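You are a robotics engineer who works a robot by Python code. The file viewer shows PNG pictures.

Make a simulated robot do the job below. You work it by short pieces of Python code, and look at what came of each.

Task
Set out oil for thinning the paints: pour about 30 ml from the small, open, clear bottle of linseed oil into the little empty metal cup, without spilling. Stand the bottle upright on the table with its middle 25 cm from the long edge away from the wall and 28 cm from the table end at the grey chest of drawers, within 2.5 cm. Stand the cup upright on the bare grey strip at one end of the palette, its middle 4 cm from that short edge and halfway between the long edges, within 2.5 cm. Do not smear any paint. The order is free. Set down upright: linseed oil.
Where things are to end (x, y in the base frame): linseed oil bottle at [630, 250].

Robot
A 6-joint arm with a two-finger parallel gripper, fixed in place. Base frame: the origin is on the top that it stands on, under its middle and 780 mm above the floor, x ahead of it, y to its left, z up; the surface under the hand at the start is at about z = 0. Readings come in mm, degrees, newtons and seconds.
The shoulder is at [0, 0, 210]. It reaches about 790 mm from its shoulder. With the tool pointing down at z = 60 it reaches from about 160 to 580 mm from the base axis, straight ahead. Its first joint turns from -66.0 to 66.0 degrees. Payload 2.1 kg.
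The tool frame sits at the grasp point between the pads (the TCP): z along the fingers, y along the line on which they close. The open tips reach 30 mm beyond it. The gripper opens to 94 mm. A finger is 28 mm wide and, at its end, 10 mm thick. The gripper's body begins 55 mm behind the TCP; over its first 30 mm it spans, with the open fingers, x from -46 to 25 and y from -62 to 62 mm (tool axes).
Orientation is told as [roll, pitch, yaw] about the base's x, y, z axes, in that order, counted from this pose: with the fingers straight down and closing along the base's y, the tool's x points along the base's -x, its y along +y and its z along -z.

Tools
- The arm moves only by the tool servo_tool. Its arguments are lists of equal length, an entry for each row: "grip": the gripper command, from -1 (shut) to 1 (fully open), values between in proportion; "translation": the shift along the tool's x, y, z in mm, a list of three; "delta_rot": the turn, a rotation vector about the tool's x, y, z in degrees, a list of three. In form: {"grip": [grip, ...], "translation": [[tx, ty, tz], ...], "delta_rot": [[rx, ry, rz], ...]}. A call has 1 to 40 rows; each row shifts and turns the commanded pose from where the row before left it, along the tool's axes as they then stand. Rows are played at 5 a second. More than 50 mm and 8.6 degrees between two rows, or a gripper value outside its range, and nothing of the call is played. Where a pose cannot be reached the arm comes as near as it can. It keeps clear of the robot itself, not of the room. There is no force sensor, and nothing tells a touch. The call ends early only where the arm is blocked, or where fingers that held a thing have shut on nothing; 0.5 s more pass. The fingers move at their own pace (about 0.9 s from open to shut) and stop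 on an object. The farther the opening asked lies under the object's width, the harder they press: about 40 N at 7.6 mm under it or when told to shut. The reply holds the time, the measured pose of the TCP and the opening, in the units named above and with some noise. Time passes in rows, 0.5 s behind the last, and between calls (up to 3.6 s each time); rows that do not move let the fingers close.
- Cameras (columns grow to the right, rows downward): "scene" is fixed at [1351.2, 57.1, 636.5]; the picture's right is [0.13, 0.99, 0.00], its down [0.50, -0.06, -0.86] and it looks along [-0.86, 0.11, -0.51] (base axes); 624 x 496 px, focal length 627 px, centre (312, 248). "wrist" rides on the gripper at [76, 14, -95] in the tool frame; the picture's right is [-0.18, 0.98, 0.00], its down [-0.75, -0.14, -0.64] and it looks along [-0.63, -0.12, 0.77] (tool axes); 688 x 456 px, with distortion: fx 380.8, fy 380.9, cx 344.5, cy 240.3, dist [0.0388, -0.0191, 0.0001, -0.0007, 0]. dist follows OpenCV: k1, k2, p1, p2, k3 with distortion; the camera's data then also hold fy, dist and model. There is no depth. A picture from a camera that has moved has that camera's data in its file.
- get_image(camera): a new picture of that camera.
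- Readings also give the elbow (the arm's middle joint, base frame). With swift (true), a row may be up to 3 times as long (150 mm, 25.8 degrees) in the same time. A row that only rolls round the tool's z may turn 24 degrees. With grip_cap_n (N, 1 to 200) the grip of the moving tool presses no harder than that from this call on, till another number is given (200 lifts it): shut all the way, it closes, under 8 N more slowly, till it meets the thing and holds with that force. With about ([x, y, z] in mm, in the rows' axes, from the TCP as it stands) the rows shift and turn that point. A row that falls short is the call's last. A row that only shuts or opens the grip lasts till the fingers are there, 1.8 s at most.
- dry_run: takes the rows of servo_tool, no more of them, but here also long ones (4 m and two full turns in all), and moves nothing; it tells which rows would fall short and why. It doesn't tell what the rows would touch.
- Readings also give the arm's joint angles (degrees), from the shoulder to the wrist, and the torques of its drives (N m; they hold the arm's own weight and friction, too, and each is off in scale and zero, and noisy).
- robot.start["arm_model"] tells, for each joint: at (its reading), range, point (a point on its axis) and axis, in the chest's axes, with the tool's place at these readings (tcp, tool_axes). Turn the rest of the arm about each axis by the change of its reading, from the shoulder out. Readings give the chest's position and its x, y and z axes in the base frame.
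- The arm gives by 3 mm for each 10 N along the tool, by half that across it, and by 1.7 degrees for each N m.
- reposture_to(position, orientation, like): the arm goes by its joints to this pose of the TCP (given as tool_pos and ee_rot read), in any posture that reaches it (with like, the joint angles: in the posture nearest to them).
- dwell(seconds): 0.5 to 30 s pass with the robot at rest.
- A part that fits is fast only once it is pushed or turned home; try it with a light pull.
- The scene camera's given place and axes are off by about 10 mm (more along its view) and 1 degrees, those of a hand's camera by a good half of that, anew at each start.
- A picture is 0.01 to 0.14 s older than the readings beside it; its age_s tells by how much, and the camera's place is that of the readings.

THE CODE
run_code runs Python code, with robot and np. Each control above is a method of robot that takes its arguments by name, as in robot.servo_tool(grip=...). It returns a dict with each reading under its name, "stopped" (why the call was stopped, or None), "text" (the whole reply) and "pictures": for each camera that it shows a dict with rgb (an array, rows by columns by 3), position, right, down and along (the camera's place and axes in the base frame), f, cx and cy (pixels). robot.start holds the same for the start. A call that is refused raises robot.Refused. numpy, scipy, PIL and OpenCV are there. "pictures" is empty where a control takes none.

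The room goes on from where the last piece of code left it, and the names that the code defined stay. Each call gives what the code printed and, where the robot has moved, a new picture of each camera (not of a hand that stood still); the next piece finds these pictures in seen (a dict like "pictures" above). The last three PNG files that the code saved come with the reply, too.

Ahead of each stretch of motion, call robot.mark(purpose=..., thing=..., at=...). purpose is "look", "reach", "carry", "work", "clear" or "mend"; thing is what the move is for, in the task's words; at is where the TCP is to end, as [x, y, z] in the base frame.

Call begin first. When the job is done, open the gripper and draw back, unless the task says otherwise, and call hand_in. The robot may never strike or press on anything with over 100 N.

Request:
begin()

```text
The code runs in /workdir/runs/start0.
clock: 0.0
tool_pos: [294.8, -18.9, 345.9]
ee_rot: [0.0, 0.0, 0.0]
finger_gap: 94.4
joint angles: [3.7, -9.2, 0.0, 70.0, -0.1, 90.0, -3.6]
joint torques: [-0.13, -5.1, 0.39, -6.25, 0.06, 0.08, -0.04]
elbow: [-40.5, 2.8, 457.6]
chest position: [0.4, -0.4, 209.1]
chest axes: [[1.0, 0.0, 0.0], [0.0, 1.0, 0.0], [0.0, 0.0, 1.0]]
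at 0 s; pictures: scene, wrist
```

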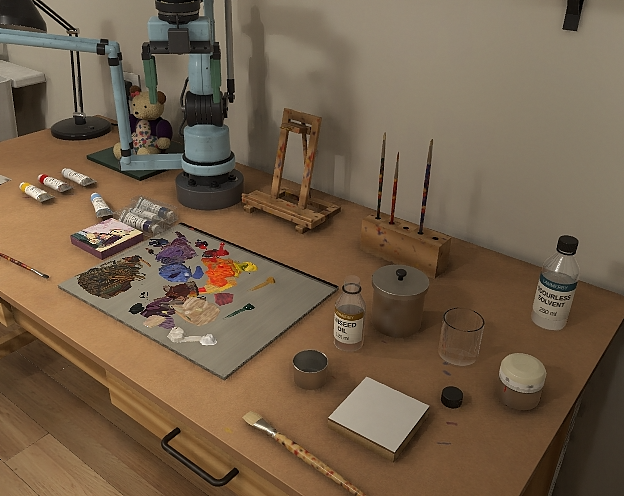

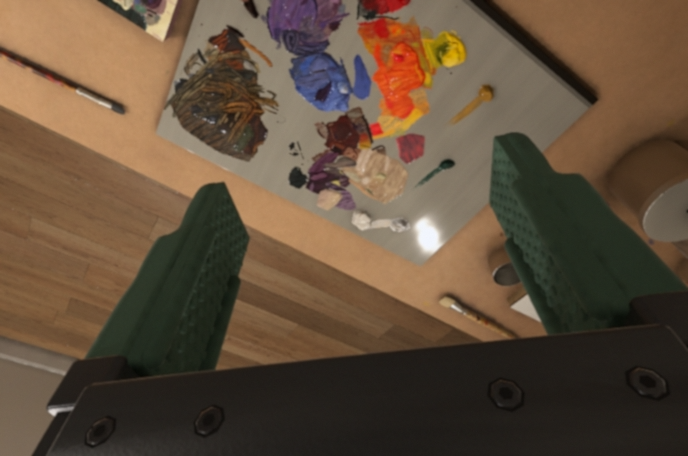

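```python
from PIL import Image
import cv2, json
s=robot.start
print(s.keys())
for k,v in s.items():
    if k!='pictures': print(k,v)
for c,p in s['pictures'].items():
    print(c,{k:v for k,v in p.items() if k!='rgb'})
def crop(p,box,sc,name):
    im=Image.fromarray(p['rgb'] if isinstance(p,dict) else p).crop(box)
    im=im.resize((im.width*sc,im.height*sc),Image.BICUBIC); im.save(name)
crop(s['pictures']['scene'],(270,240,470,420),5,'a.png')
crop(s['pictures']['scene'],(0,0,624,496),2,'b.png')
crop(s['pictures']['wrist'],(0,0,688,456),2,'c.png')
```

```text
dict_keys(['stopped', 'text', 'clock', 'tool_pos', 'ee_rot', 'finger_gap', 'joint angles', 'joint torques', 'elbow', 'chest position', 'chest axes', 'pictures', 'arm_model'])
stopped None
text clock: 0.0
tool_pos: [294.8, -18.9, 345.9]
ee_rot: [0.0, 0.0, 0.0]
finger_gap: 94.4
joint angles: [3.7, -9.2, 0.0, 70.0, -0.1, 90.0, -3.6]
joint torques: [-0.13, -5.1, 0.39, -6.25, 0.06, 0.08, -0.04]
elbow: [-40.5, 2.8, 457.6]
chest position: [0.4, -0.4, 209.1]
chest axes: [[1.0, 0.0, 0.0], [0.0, 1.0, 0.0], [0.0, 0.0, 1.0]]
clock 0.0
tool_pos [294.8, -18.9, 345.9]
ee_rot [0.0, 0.0, 0.0]
finger_gap 94.4
joint angles [3.7, -9.2, 0.0, 70.0, -0.1, 90.0, -3.6]
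joint torques [-0.13, -5.1, 0.39, -6.25, 0.06, 0.08, -0.04]
elbow [-40.5, 2.8, 457.6]
chest position [0.4, -0.4, 209.1]
chest axes [[1.0, 0.0, 0.0], [0.0, 1.0, 0.0], [0.0, 0.0, 1.0]]
arm_model {'at': [3.67, -9.2, 0.0, 70.02, -0.05, 89.96, -3.65], 'range': [[-64.0, 64.0], [-52.0, 84.0], [0.0, 0.0], [28.0, 167.0], [-164.0, 164.0], [-115.0, 115.0], [-172.0, 172.0]], 'point': [[0.0, 0.0, -110.0], [0.0, 0.0, 0.0], [-12.0, 0.8, 74.0], [-39.9, 2.6, 246.8], [194.6, -12.5, 332.2], [294.4, -18.9, 332.2], [294.4, -18.9, 271.2]], 'axis': [[0.0, 0.0, -1.0], [0.0, 0.0, 0.0], [0.0, 0.0, 0.0], [0.0, 0.0, 0.0], [0.998, -0.0639, 0.0], [0.0639, 0.998, -0.0009], [0.0006, -0.001, -1.0]], 'slides': [False, False, False, False, False, False, False], 'tcp': [294.5, -19.1, 136.2], 'tool_axes': [[-1.0, 0.0003, -0.0006], [0.0003, 1.0, -0.001], [0.0006, -0.001, -1.0]]}
scene {'position': array([1351.2,   57.1,  636.5]), 'right': array([0.1268, 0.9919, 0.    ]), 'down': array([ 0.5019, -0.0642, -0.8626]), 'along': array([-0.8556,  0.1094, -0.5059]), 'f': 627.3, 'cx': 312.0, 'cy': 248.0, 'age_s': 0.027}
wrist {'position': array([217.9,  -5.5, 440.6]), 'right': array([ 0.1826,  0.9831, -0.0022]), 'down': array([ 0.7539, -0.1387,  0.6421]), 'along': array([ 0.631 , -0.119 , -0.7666]), 'f': 380.8, 'cx': 344.5, 'cy': 240.3, 'fy': 380.9, 'dist': array([ 0.0388, -0.0191,  0.0001, -0.0007,  0.    ]), 'model': 'radial', 'age_s': 0.05}
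at 0 s; pictures: a.png, b.png, c.png
```

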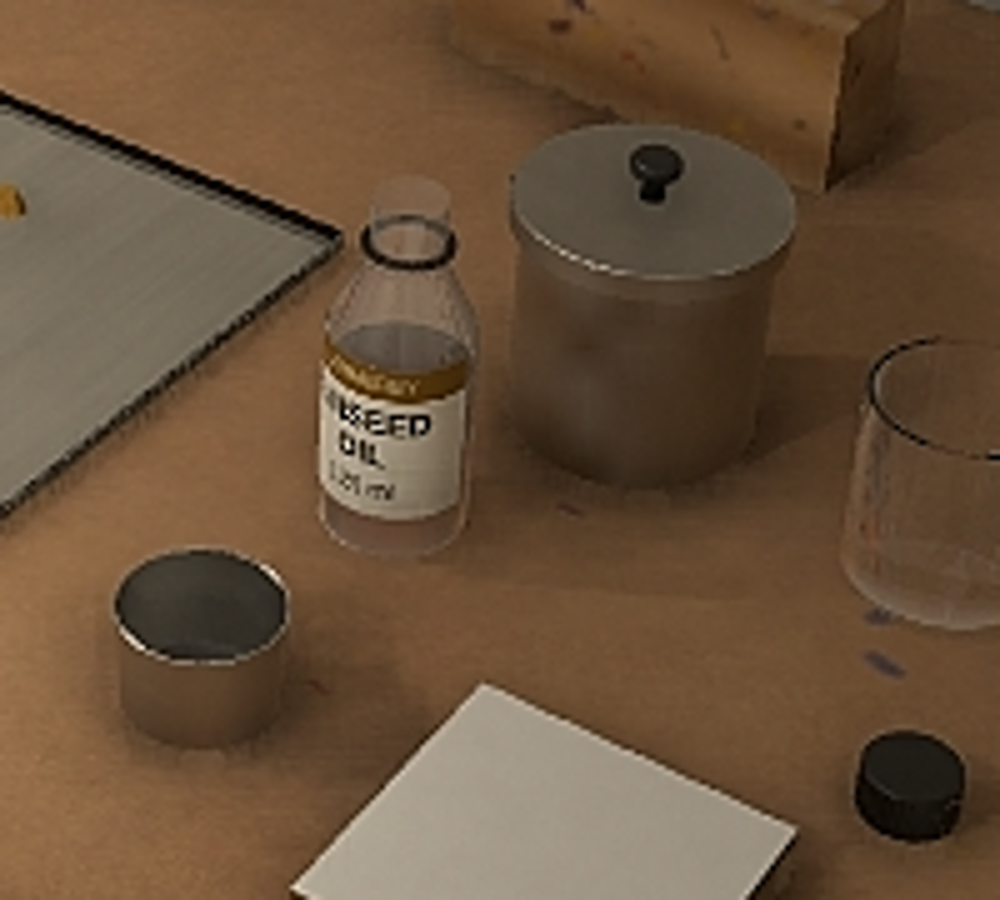

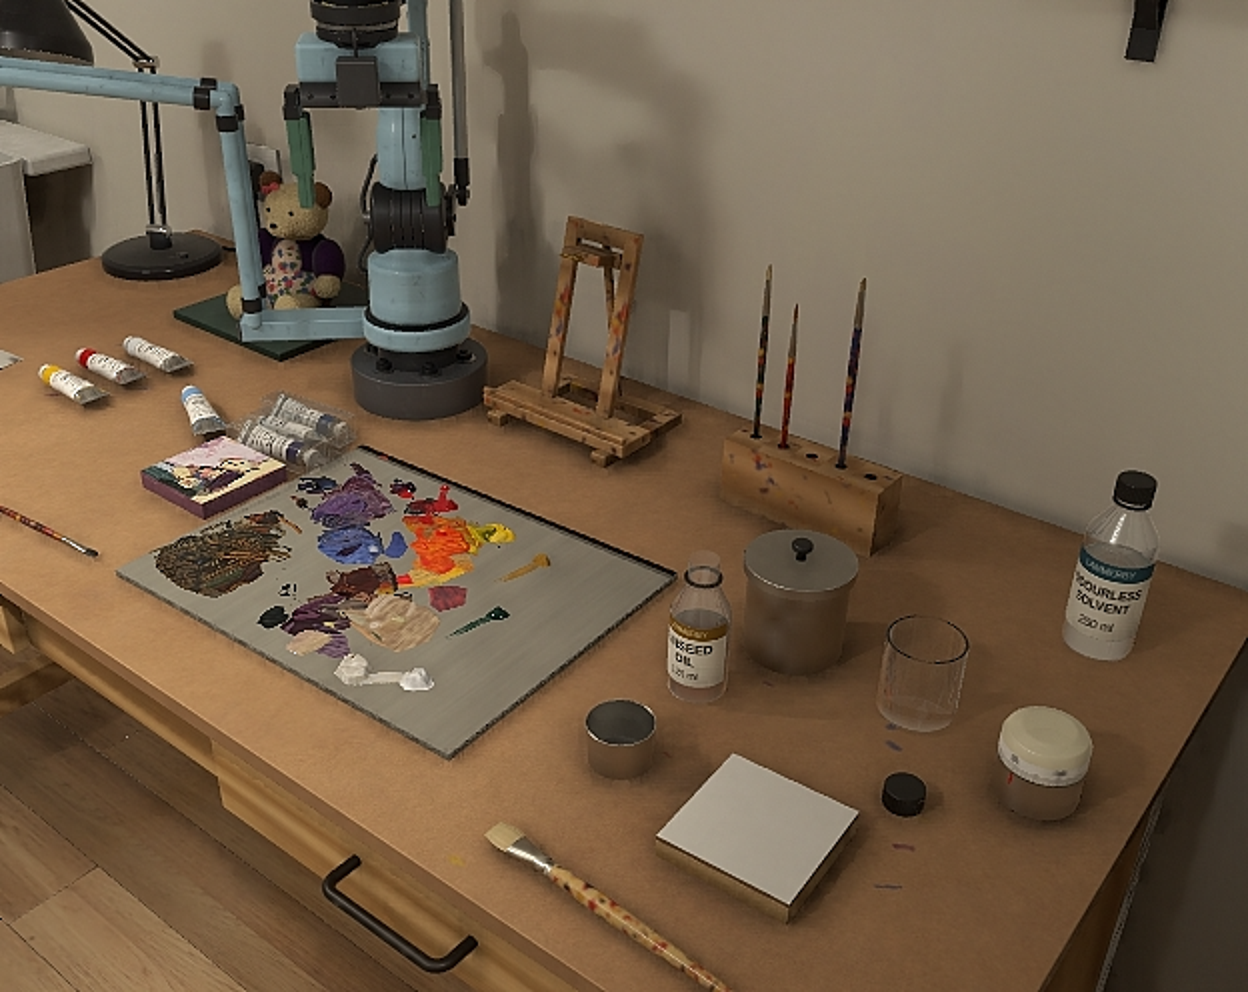

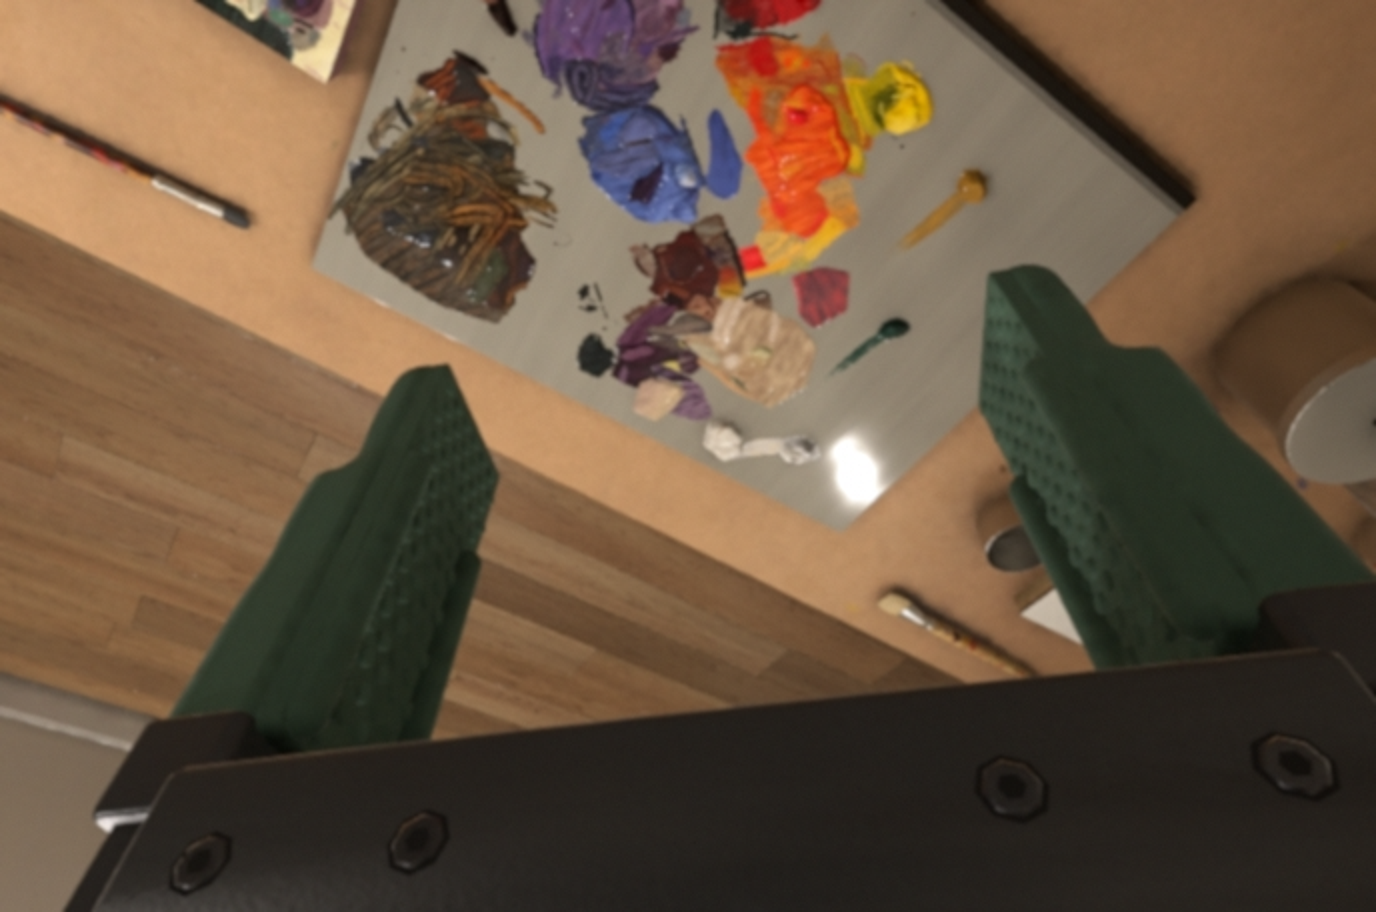

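```python
def grab(cam,n=8):
    ims=[]
    for i in range(n):
        r=robot.get_image(camera=cam); p=r['pictures'][cam]; ims.append(p['rgb'].astype(float))
    p=dict(p); p['rgb']=np.clip(np.mean(ims,0)+.5,0,255).astype(np.uint8); p['fl']=np.mean(ims,0)
    return p,r
def ray(p,u,v):
    if 'dist' in p:
        K=np.array([[p['f'],0,p['cx']],[0,p['fy'],p['cy']],[0,0,1]])
        x,y=cv2.undistortPoints(np.array([[[u,v]]],float),K,np.array(p['dist'],float))[0,0]
    else: x,y=(u-p['cx'])/p['f'],(v-p['cy'])/p['f']
    d=x*np.array(p['right'])+y*np.array(p['down'])+np.array(p['along'])
    return np.array(p['position'],float),d/np.linalg.norm(d)
def onz(p,u,v,z=0):
    o,d=ray(p,u,v); return o+d*(z-o[2])/d[2]
def proj(p,X):
    X=np.atleast_2d(X)-np.array(p['position'])
    c=np.stack([X@p['right'],X@p['down'],X@p['along']],1)
    x,y=c[:,0]/c[:,2],c[:,1]/c[:,2]
    if 'dist' in p:
        k1,k2,p1,p2,k3=p['dist']; r2=x*x+y*y; g=1+k1*r2+k2*r2**2+k3*r2**3
        x,y=x*g+2*p1*x*y+p2*(r2+2*x*x), y*g+p1*(r2+2*y*y)+2*p2*x*y
    return np.stack([p['f']*x+p['cx'],p.get('fy',p['f'])*y+p['cy']],1)
def tri(rays):
    A=np.zeros((3,3));b=np.zeros(3)
    for o,d in rays:
        M=np.eye(3)-np.outer(d,d);A+=M;b+=M@o
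    X=np.linalg.solve(A,b)
    return X,[np.linalg.norm(np.cross(X-o,d)) for o,d in rays]
np.set_printoptions(precision=1,suppress=True)
S0,r=grab('scene',10); print(r['text'])
W0,r=grab('wrist',6); print(r['text'])
crop(S0,(280,260,390,400),8,'a.png')
crop(S0,(40,200,360,400),4,'b.png')
for n,uv in dict(pal1=(58.5,287),pal2=(180,222.5),pal3=(339,287.5),pal4=(224.5,379),bot=(348.5,342),cup=(310.5,378),pot=(397,322),glass=(458.5,351),canv1=(367,377),canv2=(429.5,405.5),canv3=(394,452),canv4=(328,417.5),cap=(451,401),jar=(520,395),base=(209,195)).items():
    print(n,onz(S0,*uv))
for n,uv in dict(pal1=(156,132.5),pal3=(597,101),pal4=(421,266)).items():
    print(n,onz(W0,*uv))
```

```text
taken
taken
pal1 [ 355.1 -279.     0. ]
pal2 [130.9 -73.6   0. ]
pal3 [421.2 225.3   0. ]
pal4 [638.2  17.8   0. ]
bot [576.6 214.9   0. ]
cup [652.2 144.2   0. ]
pot [535.  304.5   0. ]
glass [620.3 382.    0. ]
canv1 [660.7 227.7   0. ]
canv2 [729.4 303.    0. ]
canv3 [804.2 233.7   0. ]
canv4 [733.8 158.2   0. ]
cap [724.7 335.7   0. ]
jar [725.6 437.6   0. ]
base [  0.6 -13.5   0. ]
pal1 [ 372.  -267.1    0. ]
pal3 [428.9 247.4   0. ]
pal4 [655.2  36.4   0. ]
at 0 s; pictures: a.png, b.png
```

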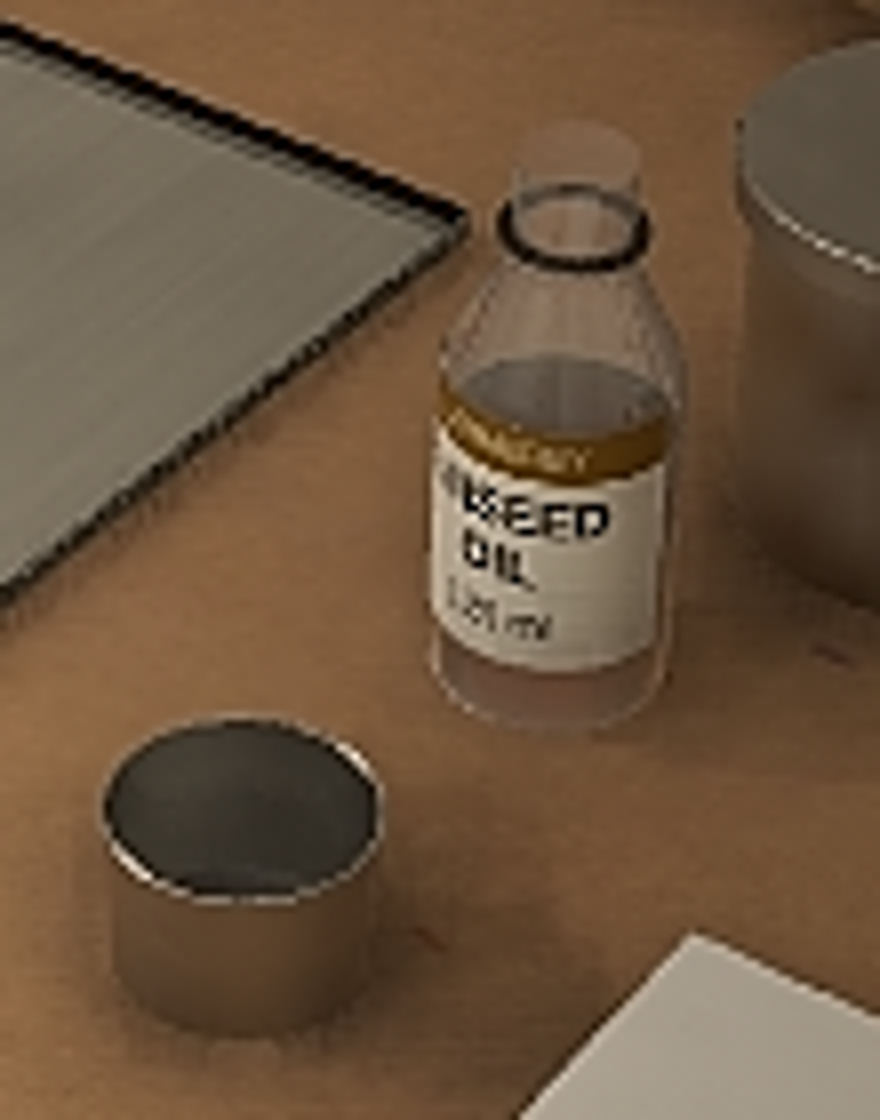

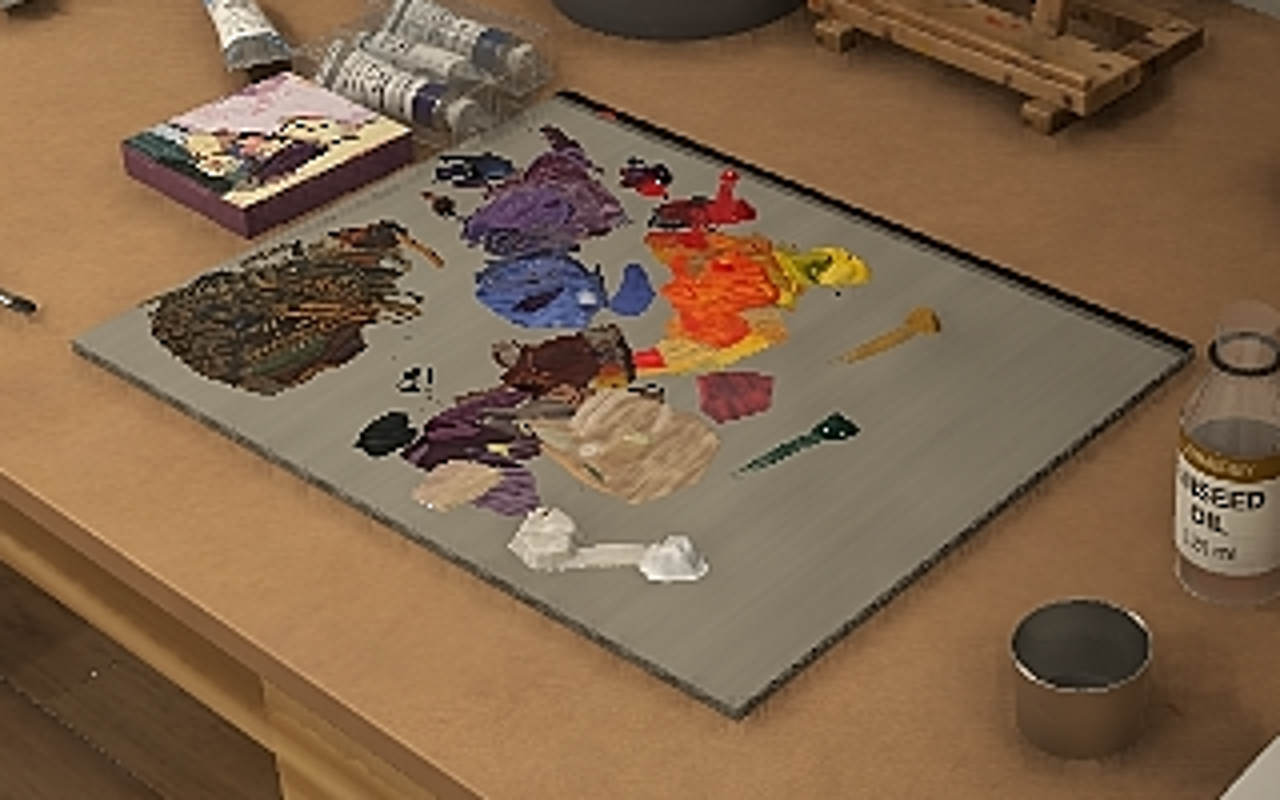

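```python
from scipy.spatial.transform import Rotation as Rot, Slerp
from PIL import ImageDraw
def gcrop(p,box,sc,name,pts=None,lines=None,step=10,gain=1.0):
    a=p['fl'] if 'fl' in p else p['rgb'].astype(float)
    x0,y0,x1,y1=box
    b=cv2.resize(a[y0:y1,x0:x1].astype(np.float32),None,fx=sc,fy=sc,interpolation=cv2.INTER_CUBIC)
    im=Image.fromarray(np.clip(b*gain,0,255).astype(np.uint8)); d=ImageDraw.Draw(im)
    T=lambda u,v:((u-x0+.5)*sc-.5,(v-y0+.5)*sc-.5)
    for u in range(-(-x0//step)*step,x1,step):
        X=T(u,0)[0]; d.line([(X,0),(X,8)],fill='white'); d.text((X+2,8),str(u),fill='white')
    for v in range(-(-y0//step)*step,y1,step):
        Y=T(0,v)[1]; d.line([(0,Y),(8,Y)],fill='white'); d.text((10,Y-5),str(v),fill='white')
    if pts is not None:
        for u,v in pts:
            X,Y=T(u,v); d.ellipse([X-1.5,Y-1.5,X+1.5,Y+1.5],fill=(0,255,255))
    if lines is not None:
        for L in lines: d.line([T(*q) for q in L],fill=(0,255,0))
    im.save(name)
Rx=lambda a:Rot.from_euler('x',a,degrees=True).as_matrix()
Ry=lambda a:Rot.from_euler('y',a,degrees=True).as_matrix()
Rz=lambda a:Rot.from_euler('z',a,degrees=True).as_matrix()
def Rof(r): return Rot.from_euler('xyz',r['ee_rot'],degrees=True).as_matrix()@Ry(180)
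def Rtop(psi,phi): return Rz(psi)@Ry(90+phi)@Rz(180)
def ik(P,R):
    w=np.array(P)-196*R[:,2]; az=np.degrees(np.arctan2(w[1],w[0]))
    r=np.hypot(w[0],w[1])-100; h=w[2]-210; D=np.hypot(r,h)
    a=np.degrees(np.arctan2(r,h)); b=np.degrees(np.arccos(min(1,D/500)))
    M=Rz(-az)@R@Ry(-90)
    e=Rot.from_matrix(M).as_euler('XYX',degrees=True)
    return np.array([-az,a-b,0,a+b,*e])
print(ik(s['tool_pos'],Rof(s)))
for P,psi,phi in [((560,85,200),35,45),((655,153,36),35,45),((504,106,41),35,45),((585,232,55),26,20),((470,90,70),26,105),((630,250,55),26,20)]:
    print(P,ik(P,Rtop(psi,phi)))
P0=np.array(s['tool_pos']);R0=Rof(s)
tips=[P0+R0@np.array([x,y,30]) for x in(-7,7) for y in(-47.2,47.2)]
th=np.linspace(0,2*np.pi,60)
circ=lambda c,r,z:np.stack([c[0]+r*np.cos(th),c[1]+r*np.sin(th),z+0*th],1)
gcrop(S0,(130,0,250,120),8,'a.png',pts=proj(S0,tips),gain=1.3)
gcrop(S0,(160,110,260,220),9,'b.png',pts=proj(S0,circ((0,0),80,0)),gain=1.3)
gcrop(W0,(150,100,600,300),3,'c.png',pts=proj(W0,tips),step=20,gain=1.3)
```

```text
[ 3.7 -9.1  0.  70.1  0.  90.  -3.7]
(560, 85, 200) [ -0.7  27.3   0.  112.   29.4  54.3 136. ]
(655, 153, 36) [ -7.7  68.1   0.  120.9  24.6  51.1 143.9]
(504, 106, 41) [ -3.9  41.8   0.  150.1  27.3  52.7 139.5]
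(585, 232, 55) [-19.8  59.8   0.  148.7  16.5  20.9 162.5]
(470, 90, 70) [-12.3  52.9   0.  114.   -3.6 104.6 165.8]
(630, 250, 55) [-20.   66.5   0.  138.7  16.   20.8 163. ]
at 0 s; pictures: a.png, b.png, c.png
```

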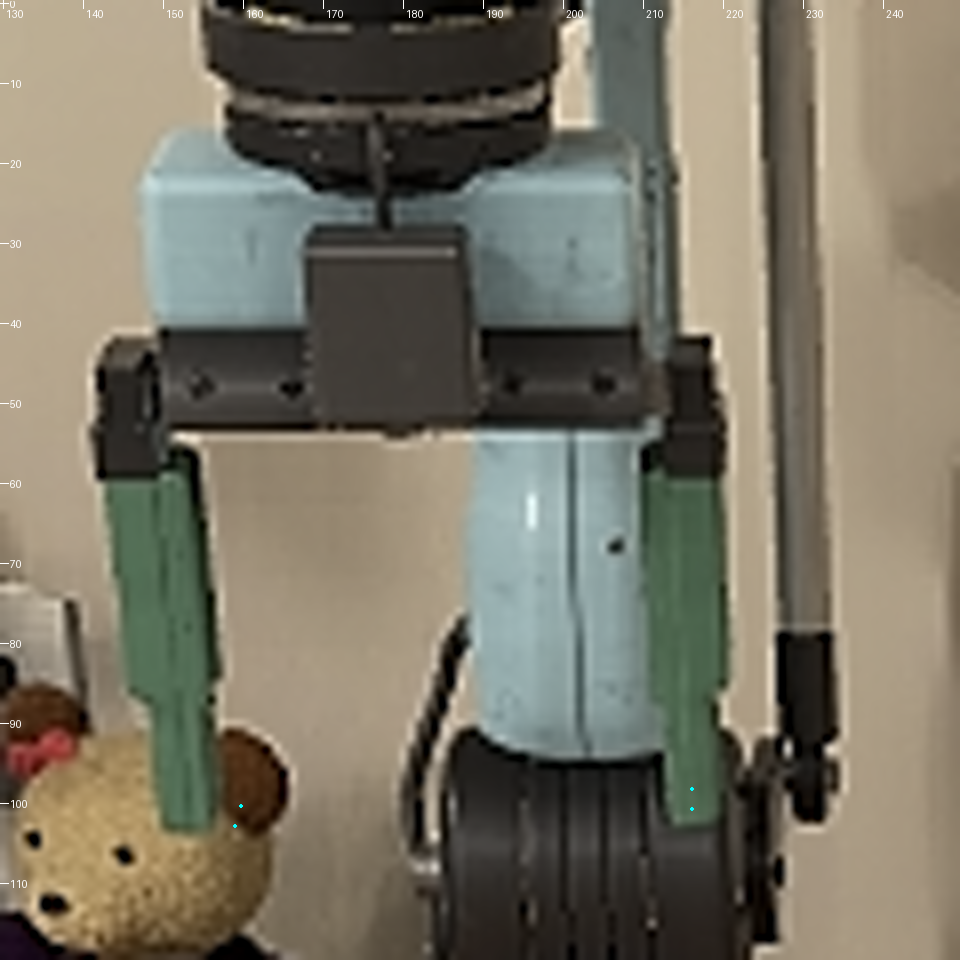

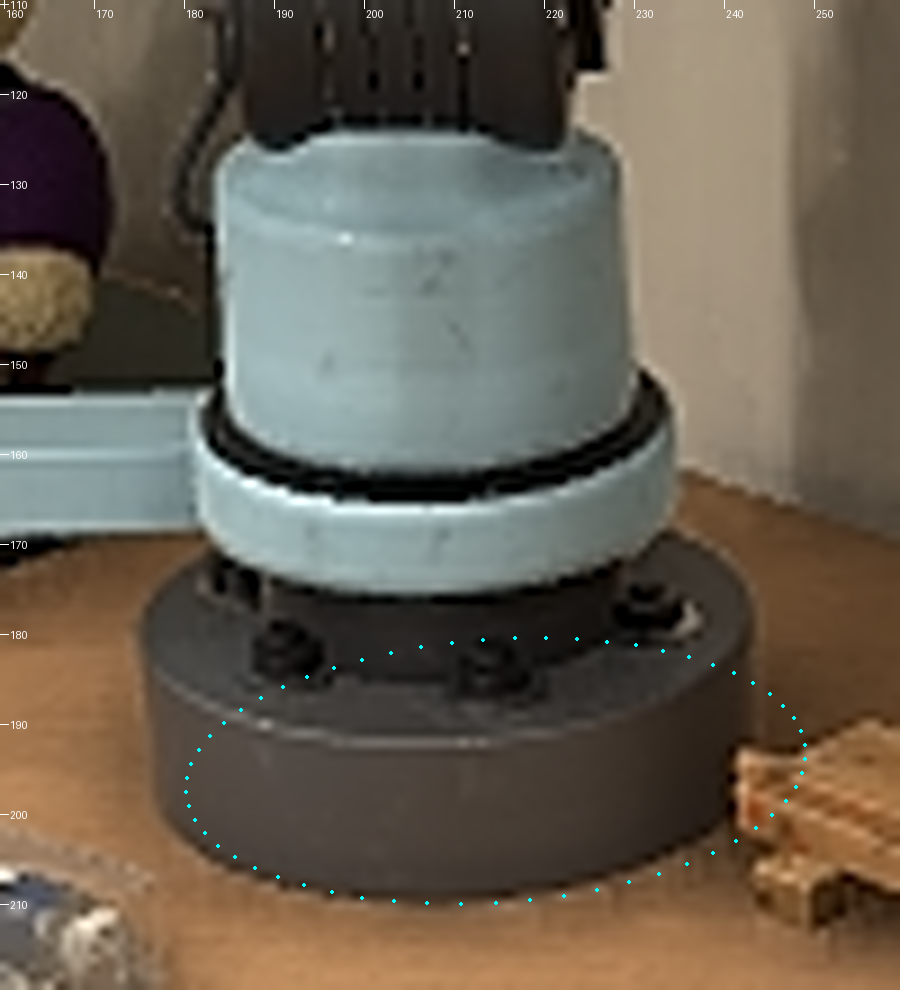

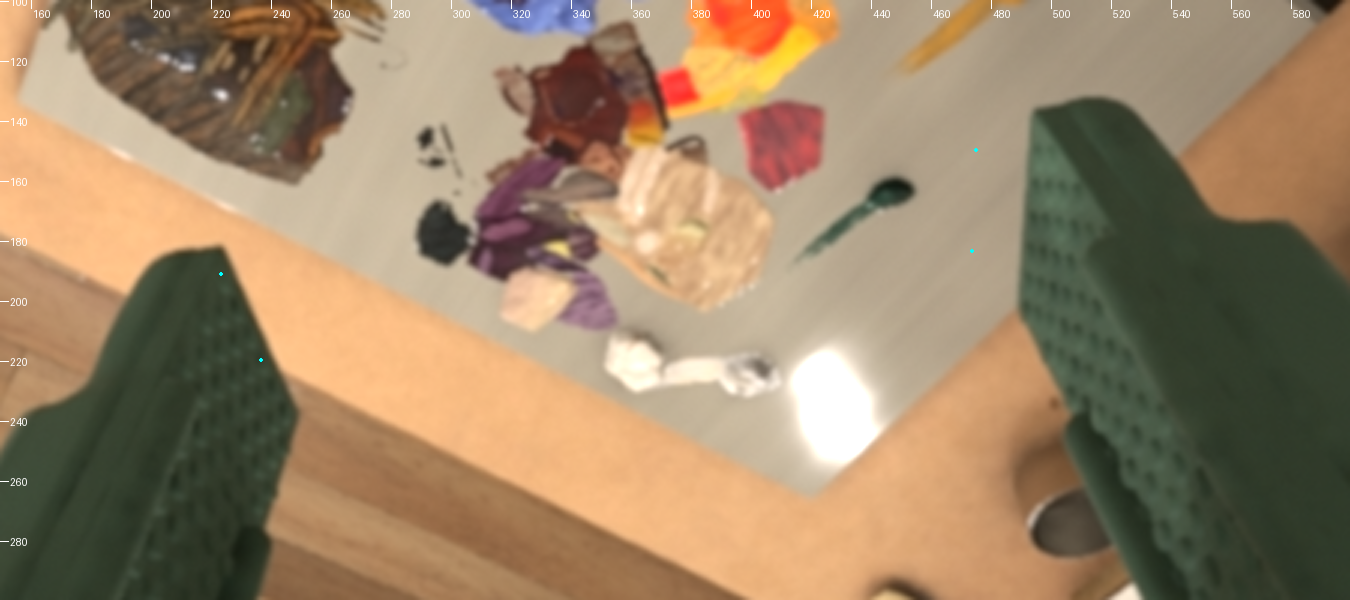

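```python
from scipy.optimize import least_squares
CS=np.zeros(6); CW=np.zeros(6)
def corr(p,c):
    q=dict(p); A=np.stack([p['right'],p['down'],p['along']],1)
    q['position']=np.array(p['position'])+A@c[:3]
    B=A@Rot.from_rotvec(c[3:],degrees=True).as_matrix()
    q['right'],q['down'],q['along']=B[:,0],B[:,1],B[:,2]; return q
def C(p): return corr(p,CW if 'dist' in p else CS)
def top(p,z,box=(150,-300,850,450),res=1.0):
    xs=np.arange(box[0],box[2],res); ys=np.arange(box[1],box[3],res)
    X,Y=np.meshgrid(xs,ys,indexing='ij')
    P=np.stack([X.ravel(),Y.ravel(),np.full(X.size,z)],1)
    uv=proj(p,P); d=P-p['position']; cs=d@p['along']/np.linalg.norm(d,axis=1); uv[cs<0.62]=-10
    uv=uv.reshape(*X.shape,2).astype(np.float32)
    return cv2.remap(p['fl'].astype(np.float32),uv[...,0],uv[...,1],cv2.INTER_CUBIC)
W0['P']=P0; W0['R']=R0
views={'S0':S0,'W0':W0}
plane=[ {'S0':(57.6,285.9),'W0':(156,132.5)}, {'S0':(224.1,377.6),'W0':(421,265.5)}, {'S0':(223.4,298.6),'W0':(411,147)},{'S0':(136.1,307.9),'W0':(297,177.5)},{'S0':(202.1,289.6),'W0':(375.5,129)},{'S0':(337.6,286.6),'W0':(597,100.5)}]
known=[('W0',P0+R0@np.array(a),uv,1.5) for a,uv in [((14,-47.2,30),(224,181.5)),((-14,-47.2,30),(249,237)),((14,47.2,30),(493.5,136)),((-14,47.2,30),(489,203))]]
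known+=[('S0',P0+R0@np.array((-14,47.2,30)),(213,102.8),.7),('S0',P0+R0@np.array((-14,-47.2,30)),(155.5,104),.7),('S0',np.array([0,0,0.]),(209.8,194.7),.7)]
def solve():
    global CS,CW,ZP
    def res(x):
        V={k:corr(p,x[6:12] if 'dist' in p else x[:6]) for k,p in views.items()}
        out=[x[:3]/np.array([8,8,14]),x[3:6]/0.8,x[6:9]/4,x[9:12]/0.5,[(x[12]-5)/2]]
        for k,X,uv,sg in known: out.append((proj(V[k],X)[0]-uv)/sg)
        for f in plane:
            ks=list(f); ws=np.array([4. if k[0]=='W' else 1. for k in ks])
            X=np.average([onz(V[k],*f[k],x[12]) for k in ks],0,ws)
            for k in ks: out.append((proj(V[k],X)[0]-f[k])/0.7)
        return np.concatenate(out)
    o=least_squares(res,np.r_[CS,CW,5.],loss='soft_l1')
    CS,CW,ZP=o.x[:6],o.x[6:12],o.x[12]
    print('CS',np.round(CS,2).tolist(),'CW',np.round(CW,2).tolist(),'zp',ZP,'rms',np.sqrt(np.mean(o.fun**2)))
    print('sd',np.round(np.sqrt(np.diag(np.linalg.inv(o.jac.T@o.jac))),2).tolist()); return o
o=solve(); print(o.fun)
a=top(C(S0),ZP); b=top(C(W0),ZP)
Image.fromarray(np.clip(np.hstack([a,b]),0,255).astype(np.uint8)).save('a.png')
```

```text
CS [0.64, 0.13, -8.28, 0.11, 0.51, -0.77] CW [-3.44, -2.8, 4.32, -0.09, -0.31, 0.05] zp 5.92806992616431 rms 0.5483491403093175
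sd [4.68, 5.1, 6.57, 0.22, 0.21, 0.25, 0.86, 1.01, 0.83, 0.37, 0.3, 0.23, 1.73]
[ 0.1  0.  -0.6  0.1  0.6 -1.  -0.9 -0.7  1.1 -0.2 -0.6  0.1  0.5 -0.1
 -0.7  1.   1.3 -0.2 -0.7 -0.3  0.6 -0.4 -0.1  0.1  0.   0.5 -0.2  0.
 -0.7  0.3  0.4  0.4 -0.7 -0.2  0.1  0.1  0.1 -0.1 -0.1  0.   1.4 -0.3
 -0.7 -1.1  0.7  0.3 -0.5  0.1 -0.1 -0.1  0. ]
at 0 s; pictures: a.png
```

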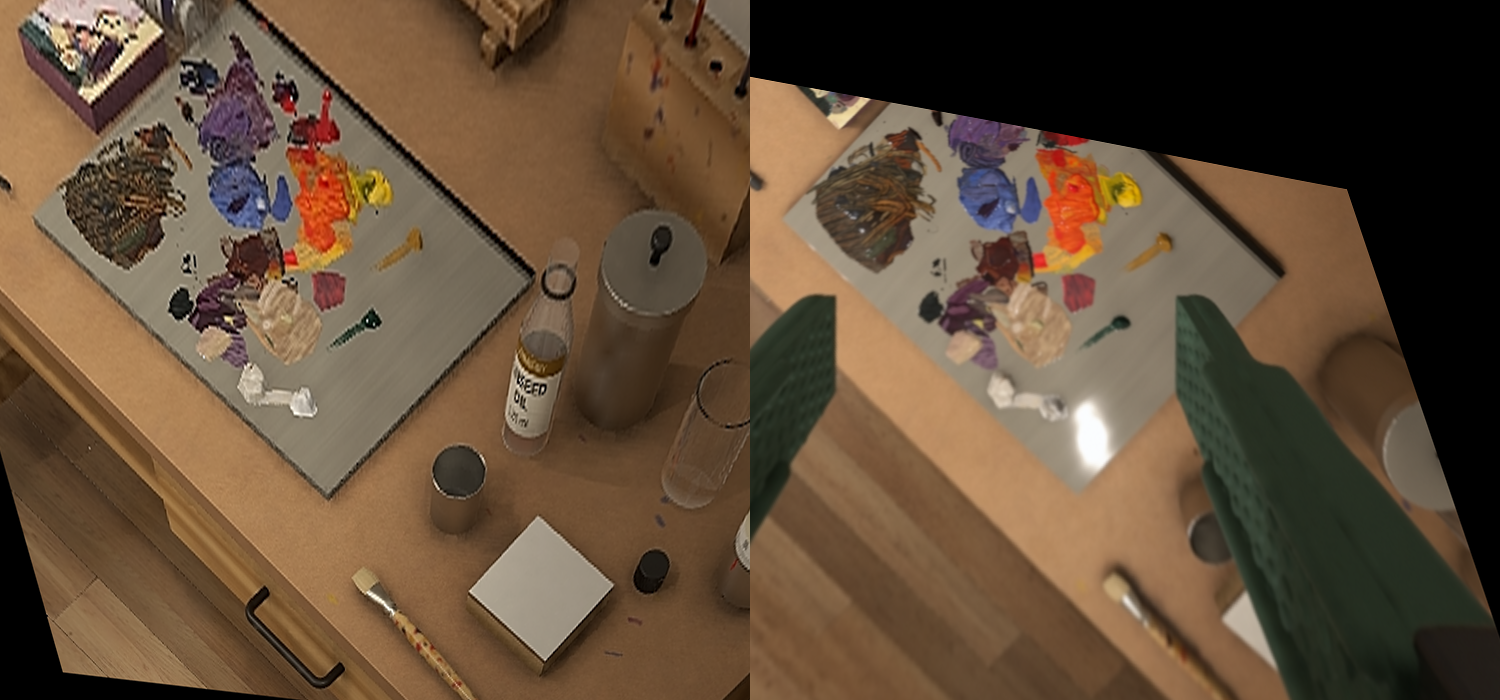

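```python
th=np.linspace(0,2*np.pi,181)
def ext(p,c,r,z):
    uv=proj(p,circ(c,r,z)); return uv[:,0].min(),uv[:,0].max(),uv[:,1].min(),uv[:,1].max()
U=lambda X:280+(X+.5)/8-.5; V_=lambda Y:260+(Y+.5)/8-.5
def fitS():
    Sc=C(S0)
    def rc(x):
        a=ext(Sc,x[:2],x[2],x[3]); b=ext(Sc,x[:2],x[2],0)
        return [a[0]-U(102),a[1]-U(384),a[2]-V_(717),a[3]-V_(903),b[3]-V_(1038)]
    cup=least_squares(rc,[660,160,25,35]); print('cup',cup.x,cup.fun)
    def rb(x):
        b=ext(Sc,x[:2],x[2],2); a=ext(Sc,x[:2],x[3],x[4])
        return [b[0]-U(431),b[1]-U(673),b[3]-V_(729),a[0]-U(514),a[1]-U(641),a[2]-V_(120)]
    bot=least_squares(rb,[585,230,23,11,110]); print('bot',bot.x,bot.fun)
    U5=lambda X:270+(X+.5)/5-.5; V5=lambda Y:240+(Y+.5)/5-.5
    def rp(x):
        a=ext(Sc,x[:2],x[2],x[3]); b=ext(Sc,x[:2],x[2]-2,0)
        return [a[0]-U5(510),a[1]-U5(797),a[2]-V5(123),a[3]-V5(277),b[3]-V5(485)]
    pot=least_squares(rp,[545,320,45,90]); print('pot',pot.x,pot.fun)
    return cup.x,bot.x,pot.x
cup,bot,pot=fitS()
Sc=C(S0)
for uv in [(367,377),(429,405.5),(394,451.5),(328,417.5)]: print('canvas top',onz(Sc,*uv,16))
print(onz(Sc,393.5,460,0))
pal=[onz(Sc,*uv,ZP) for uv in [(57.6,285.9),(224.1,377.6),(337.6,286.6),(180,223)]]; print(np.array(pal))
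gcrop(S0,(280,260,440,400),7,'a.png',lines=[proj(Sc,circ(cup,cup[2],z)) for z in (0,cup[3])]+[proj(Sc,circ(bot,bot[2],z)) for z in (2,70)]+[proj(Sc,circ(bot,bot[3],bot[4]))],gain=1.4)
gcrop(S0,(325,268,375,358),12,'b.png',gain=1.6)
```

```text
cup [651.7 154.6  25.9  32.3] [ 0. -0. -0.  0. -0.]
bot [575.7 227.1  24.4  12.  121.3] [-0.2 -0.2 -0.   0.2  0.2  0. ]
pot [527.2 317.8  46.3  83.5] [ 0.1 -0.1 -0.2  0.2 -0. ]
canvas top [678.1 235.7  16. ]
canvas top [744.6 309.6  16. ]
canvas top [818.7 241.7  16. ]
canvas top [751.3 166.9  16. ]
[818.5 242.4   0. ]
[[ 369.7 -266.7    5.9]
 [ 645.2   28.     5.9]
 [ 424.3  234.3    5.9]
 [ 148.1  -61.7    5.9]]
at 0 s; pictures: a.png, b.png
```

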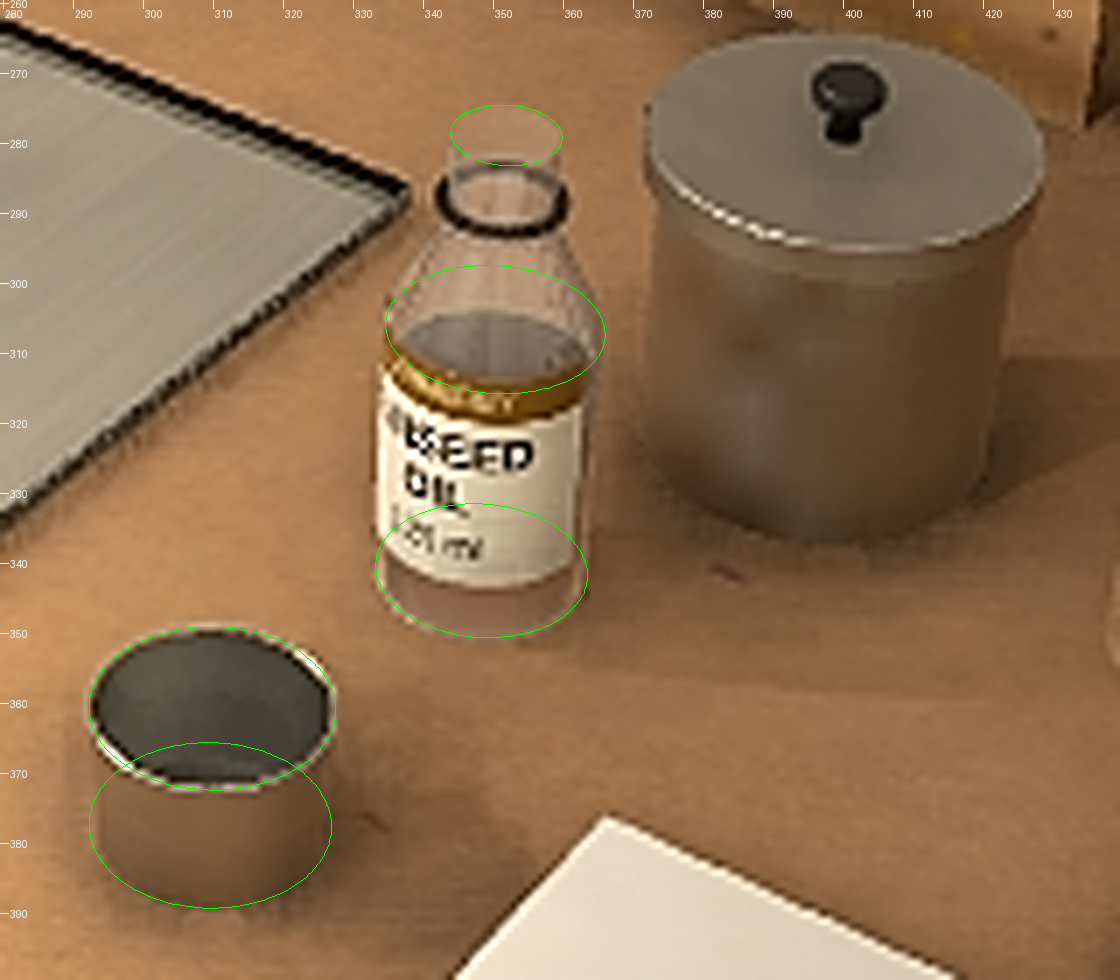

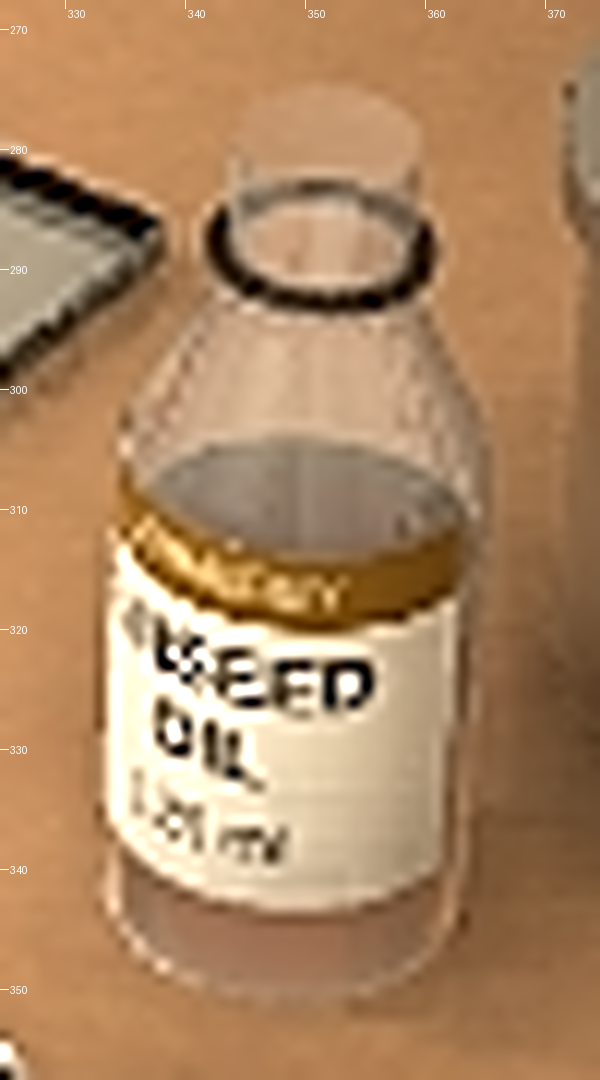

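```python
import itertools
cmdP=P0.copy(); cmdR=R0.copy(); cmdG=1.0
gv=lambda gap:gap/94.4*2-1
def rows_of(poses,grips,P=None,R=None):
    P=cmdP if P is None else P; R=cmdR if R is None else R
    T=[];D=[]
    for Pn,Rn in poses:
        T.append((R.T@(Pn-P)).tolist()); D.append(Rot.from_matrix(R.T@Rn).as_rotvec(degrees=True).tolist()); P,R=Pn,Rn
    if np.isscalar(grips): grips=[grips]*len(T)
    return dict(grip=[float(g) for g in grips],translation=T,delta_rot=D)
def go(poses,grips,**kw):
    global cmdP,cmdR,cmdG,last
    a=rows_of(poses,grips); last=robot.servo_tool(**a,**kw)
    cmdP,cmdR=np.array(poses[-1][0],float),poses[-1][1]; cmdG=a['grip'][-1]
    print('t',last['clock'],'stop',last['stopped'],'pos',last['tool_pos'],'err',np.array(last['tool_pos'])-cmdP,'rot err',Rot.from_matrix(Rof(last)@cmdR.T).as_rotvec(degrees=True),'gap',last['finger_gap'],'q',last['joint angles'],'tq',last['joint torques'])
    return last
def ease(n,a=.25):
    t=(np.arange(n)+.5)/n; v=np.minimum(1,np.minimum(t,1-t)/a); return np.cumsum(v)/v.sum()
def bez(pts,t):
    pts=[np.array(p,float) for p in pts]
    while len(pts)>1: pts=[(1-t)*a+t*b for a,b in zip(pts,pts[1:])]
    return pts[0]
def boxpts(x,y,z,st=5):
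    g=[np.linspace(a,b,max(2,int(abs(b-a)/st)+1)) for a,b in (x,y,z)]
    return np.array(list(itertools.product(*g)))
def hand(gap):
    h=gap/2; L=[]
    for sg in(-1,1):
        L+=[boxpts((-14,14),(sg*h,sg*(h+10)),(0,30)),boxpts((-14,14),(sg*h,sg*(h+15)),(-75,0))]
    L+=[boxpts((-25,25),(-52,52),(-110,-55),8),boxpts((-46,-25),(-18,18),(-100,-55),8),boxpts((55,100),(-15,43),(-125,-80),10)]
    L+=[np.array([[45*np.cos(a),45*np.sin(a),z] for a in np.linspace(0,6.28,24) for z in np.arange(-240,-105,10)])]
    return np.vstack(L)
def dcyl(X,c,r,z0,z1):
    dr=np.hypot(X[:,0]-c[0],X[:,1]-c[1])-r; dz=np.maximum(X[:,2]-z1,z0-X[:,2])
    return np.where((dr>0)&(dz>0),np.hypot(dr,dz),np.maximum(dr,dz)).min()
def check(poses,gap,obs):
    H=hand(gap); out={k:1e9 for k in obs}; zm=1e9; Q=[]
    for P,R in poses:
        X=P+H@R.T; zm=min(zm,X[:,2].min()); Q.append(ik(P,R))
        for k,o in obs.items(): out[k]=min(out[k],round(dcyl(X,*o),1))
    Q=np.array(Q); print('clear',out,'zmin',round(zm,1)); print('qmin',Q.min(0),'qmax',Q.max(0))
hd=lambda psi:np.array([np.cos(np.radians(psi)),np.sin(np.radians(psi)),0])
Z=np.array([0,0,1.])
Rc=Rtop(35,45)
Gc=np.r_[cup[:2],35]-9*hd(35)
A=Gc-45*hd(35)+125*Z
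def camat(P,R):
    q=dict(W0); q['position']=P+R@R0.T@(W0['position']-P0)
    for k in('right','down','along'): q[k]=R@R0.T@W0[k]
    return q
def sketch(P,R,gap,circles,name=None):
    p=C(camat(P,R)); im=Image.new('RGB',(688,456)); d=ImageDraw.Draw(im)
    H=hand(gap); H=H[(H[:,2]>-80)&(H[:,0]<40)]
    for u,v in proj(p,P+H@R.T): d.point((u,v),fill=(0,200,0))
    for c in circles: d.line([tuple(q) for q in proj(p,c)],fill='white')
    return im
cs=[circ(cup,cup[2],z) for z in(0,32)]+[circ(bot,24,z) for z in(0,57,75)]+[circ(bot,12,121),circ(pot,46,83),np.array(pal[1:3])]
ims=[sketch(a,Rc,74,cs) for a in (A,Gc-20*hd(35)+125*Z,Gc-80*hd(35)+150*Z,Gc-10*hd(35)+70*Z)]
Image.fromarray(np.vstack([np.hstack(ims[:2]),np.hstack(ims[2:])])).save('a.png')
sl=Slerp([0,1],Rot.from_matrix([R0,Rc]))
path=[(bez([P0,A-60*hd(35)+90*Z,A],t),sl(t).as_matrix()) for t in np.clip(ease(23,.2),0,1)]
obs={'bot':(bot,25,0,122),'pot':(pot,47,0,100),'cup':(cup,26,0,33)}
check(path,94,obs)
print(robot.dry_run(**rows_of(path,1))['text'])
```

```text
clear {'bot': np.float64(26.7), 'pot': np.float64(109.0), 'cup': np.float64(103.0)} zmin 128.9
qmin [-5.1 -8.5  0.  70.5  0.3 52.2 -2.8] qmax [  3.6  41.6   0.  113.1  32.6  91.5 140.9]
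every row is in reach
at 0 s; pictures: scene, wrist, a.png
```

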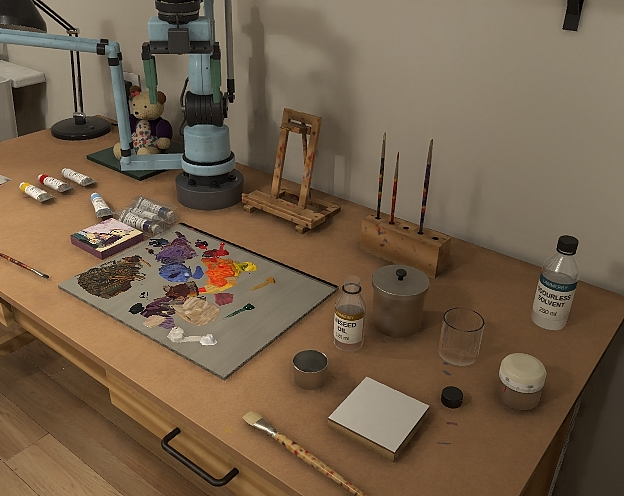

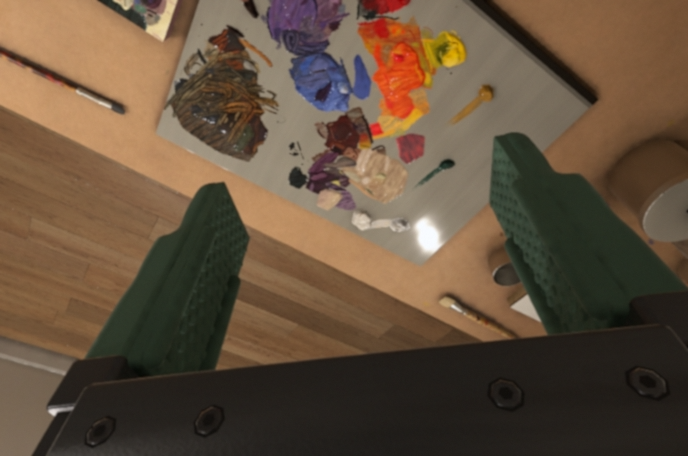

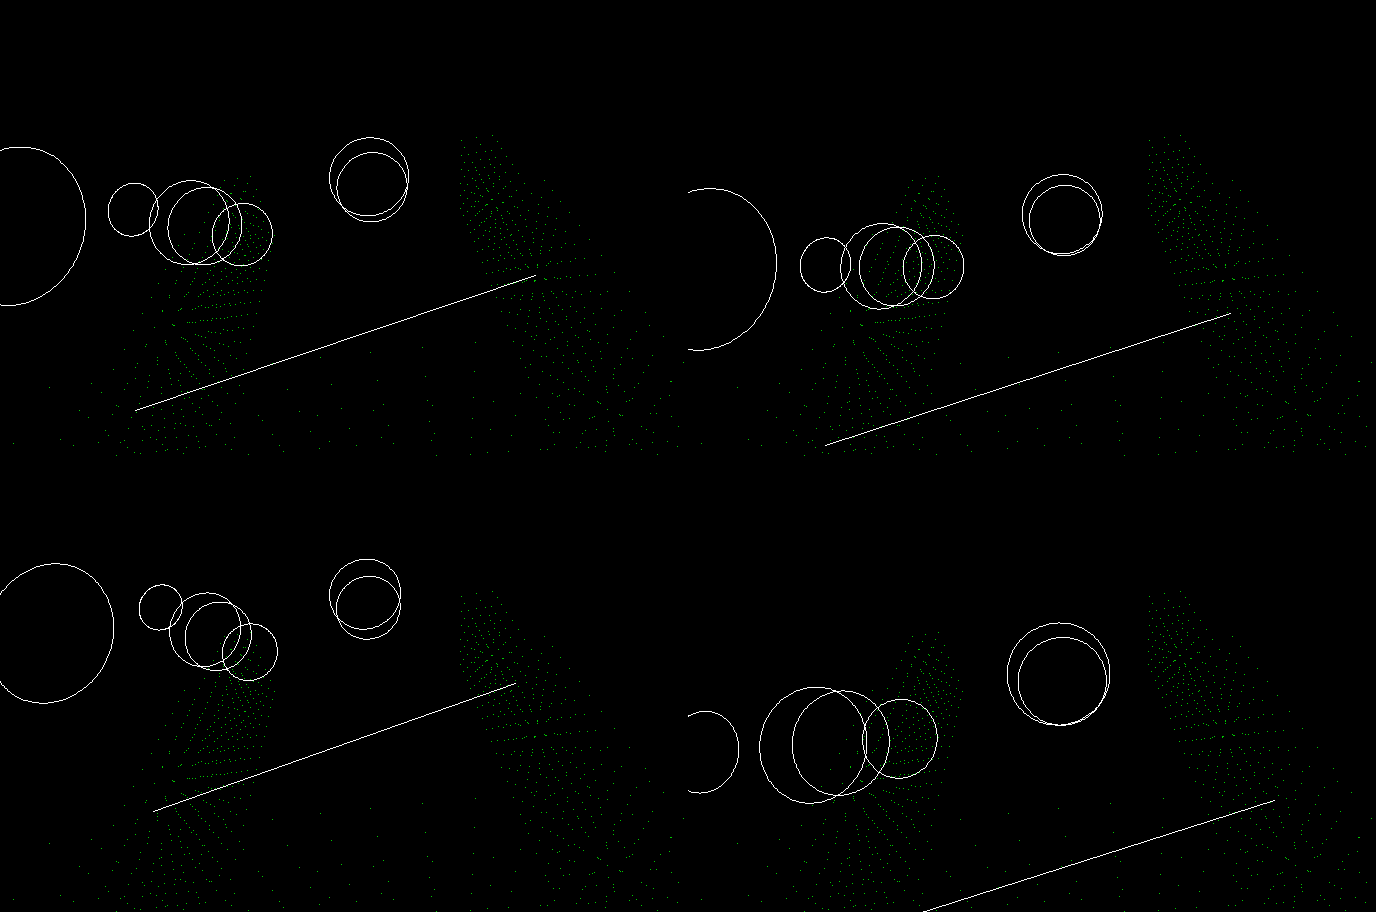

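```python
A=Gc-95*hd(35)+115*Z
ts=np.clip(ease(23,.2),0,1)
path=[(bez([P0,A-60*hd(35)+80*Z,A],t),sl(t).as_matrix()) for t in ts]
check(path,94,obs)
robot.mark(purpose='reach',thing='little metal cup',at=Gc.round(1).tolist())
go(path,[1]*14+[gv(76)]*9)
def snap(k,n=8):
    S,_=grab('scene',n); W,_=grab('wrist',n)
    for p in (S,W): p['P']=np.array(last['tool_pos']); p['R']=Rof(last); p['gap']=last['finger_gap']
    views['S'+k]=S; views['W'+k]=W; return S,W
S1,W1=snap('1')
gcrop(W1,(0,0,688,456),2,'a.png',lines=[proj(C(W1),c) for c in cs],step=50)
gcrop(S1,(150,170,390,400),5,'b.png',gain=1.3)
```

```text
clear {'bot': np.float64(47.6), 'pot': np.float64(120.9), 'cup': np.float64(116.0)} zmin 118.9
qmin [-2.  -8.6  0.  70.5  0.3 53.6 -2.9] qmax [  4.9  33.8   0.  121.1  33.8  91.7 137.4]
t 5.2 stop None pos [566.1, 94.6, 149.1] err [-0.5 -0.3 -0.9] rot err [-0.1  0.  -0.1] gap 76.0 q [-2.0, 33.8, 0.0, 121.1, 28.3, 53.5, 137.6] tq [-0.53, -11.95, 0.32, -6.38, 0.34, -0.58, -0.01]
at 5 s; pictures: scene, wrist, a.png, b.png
```

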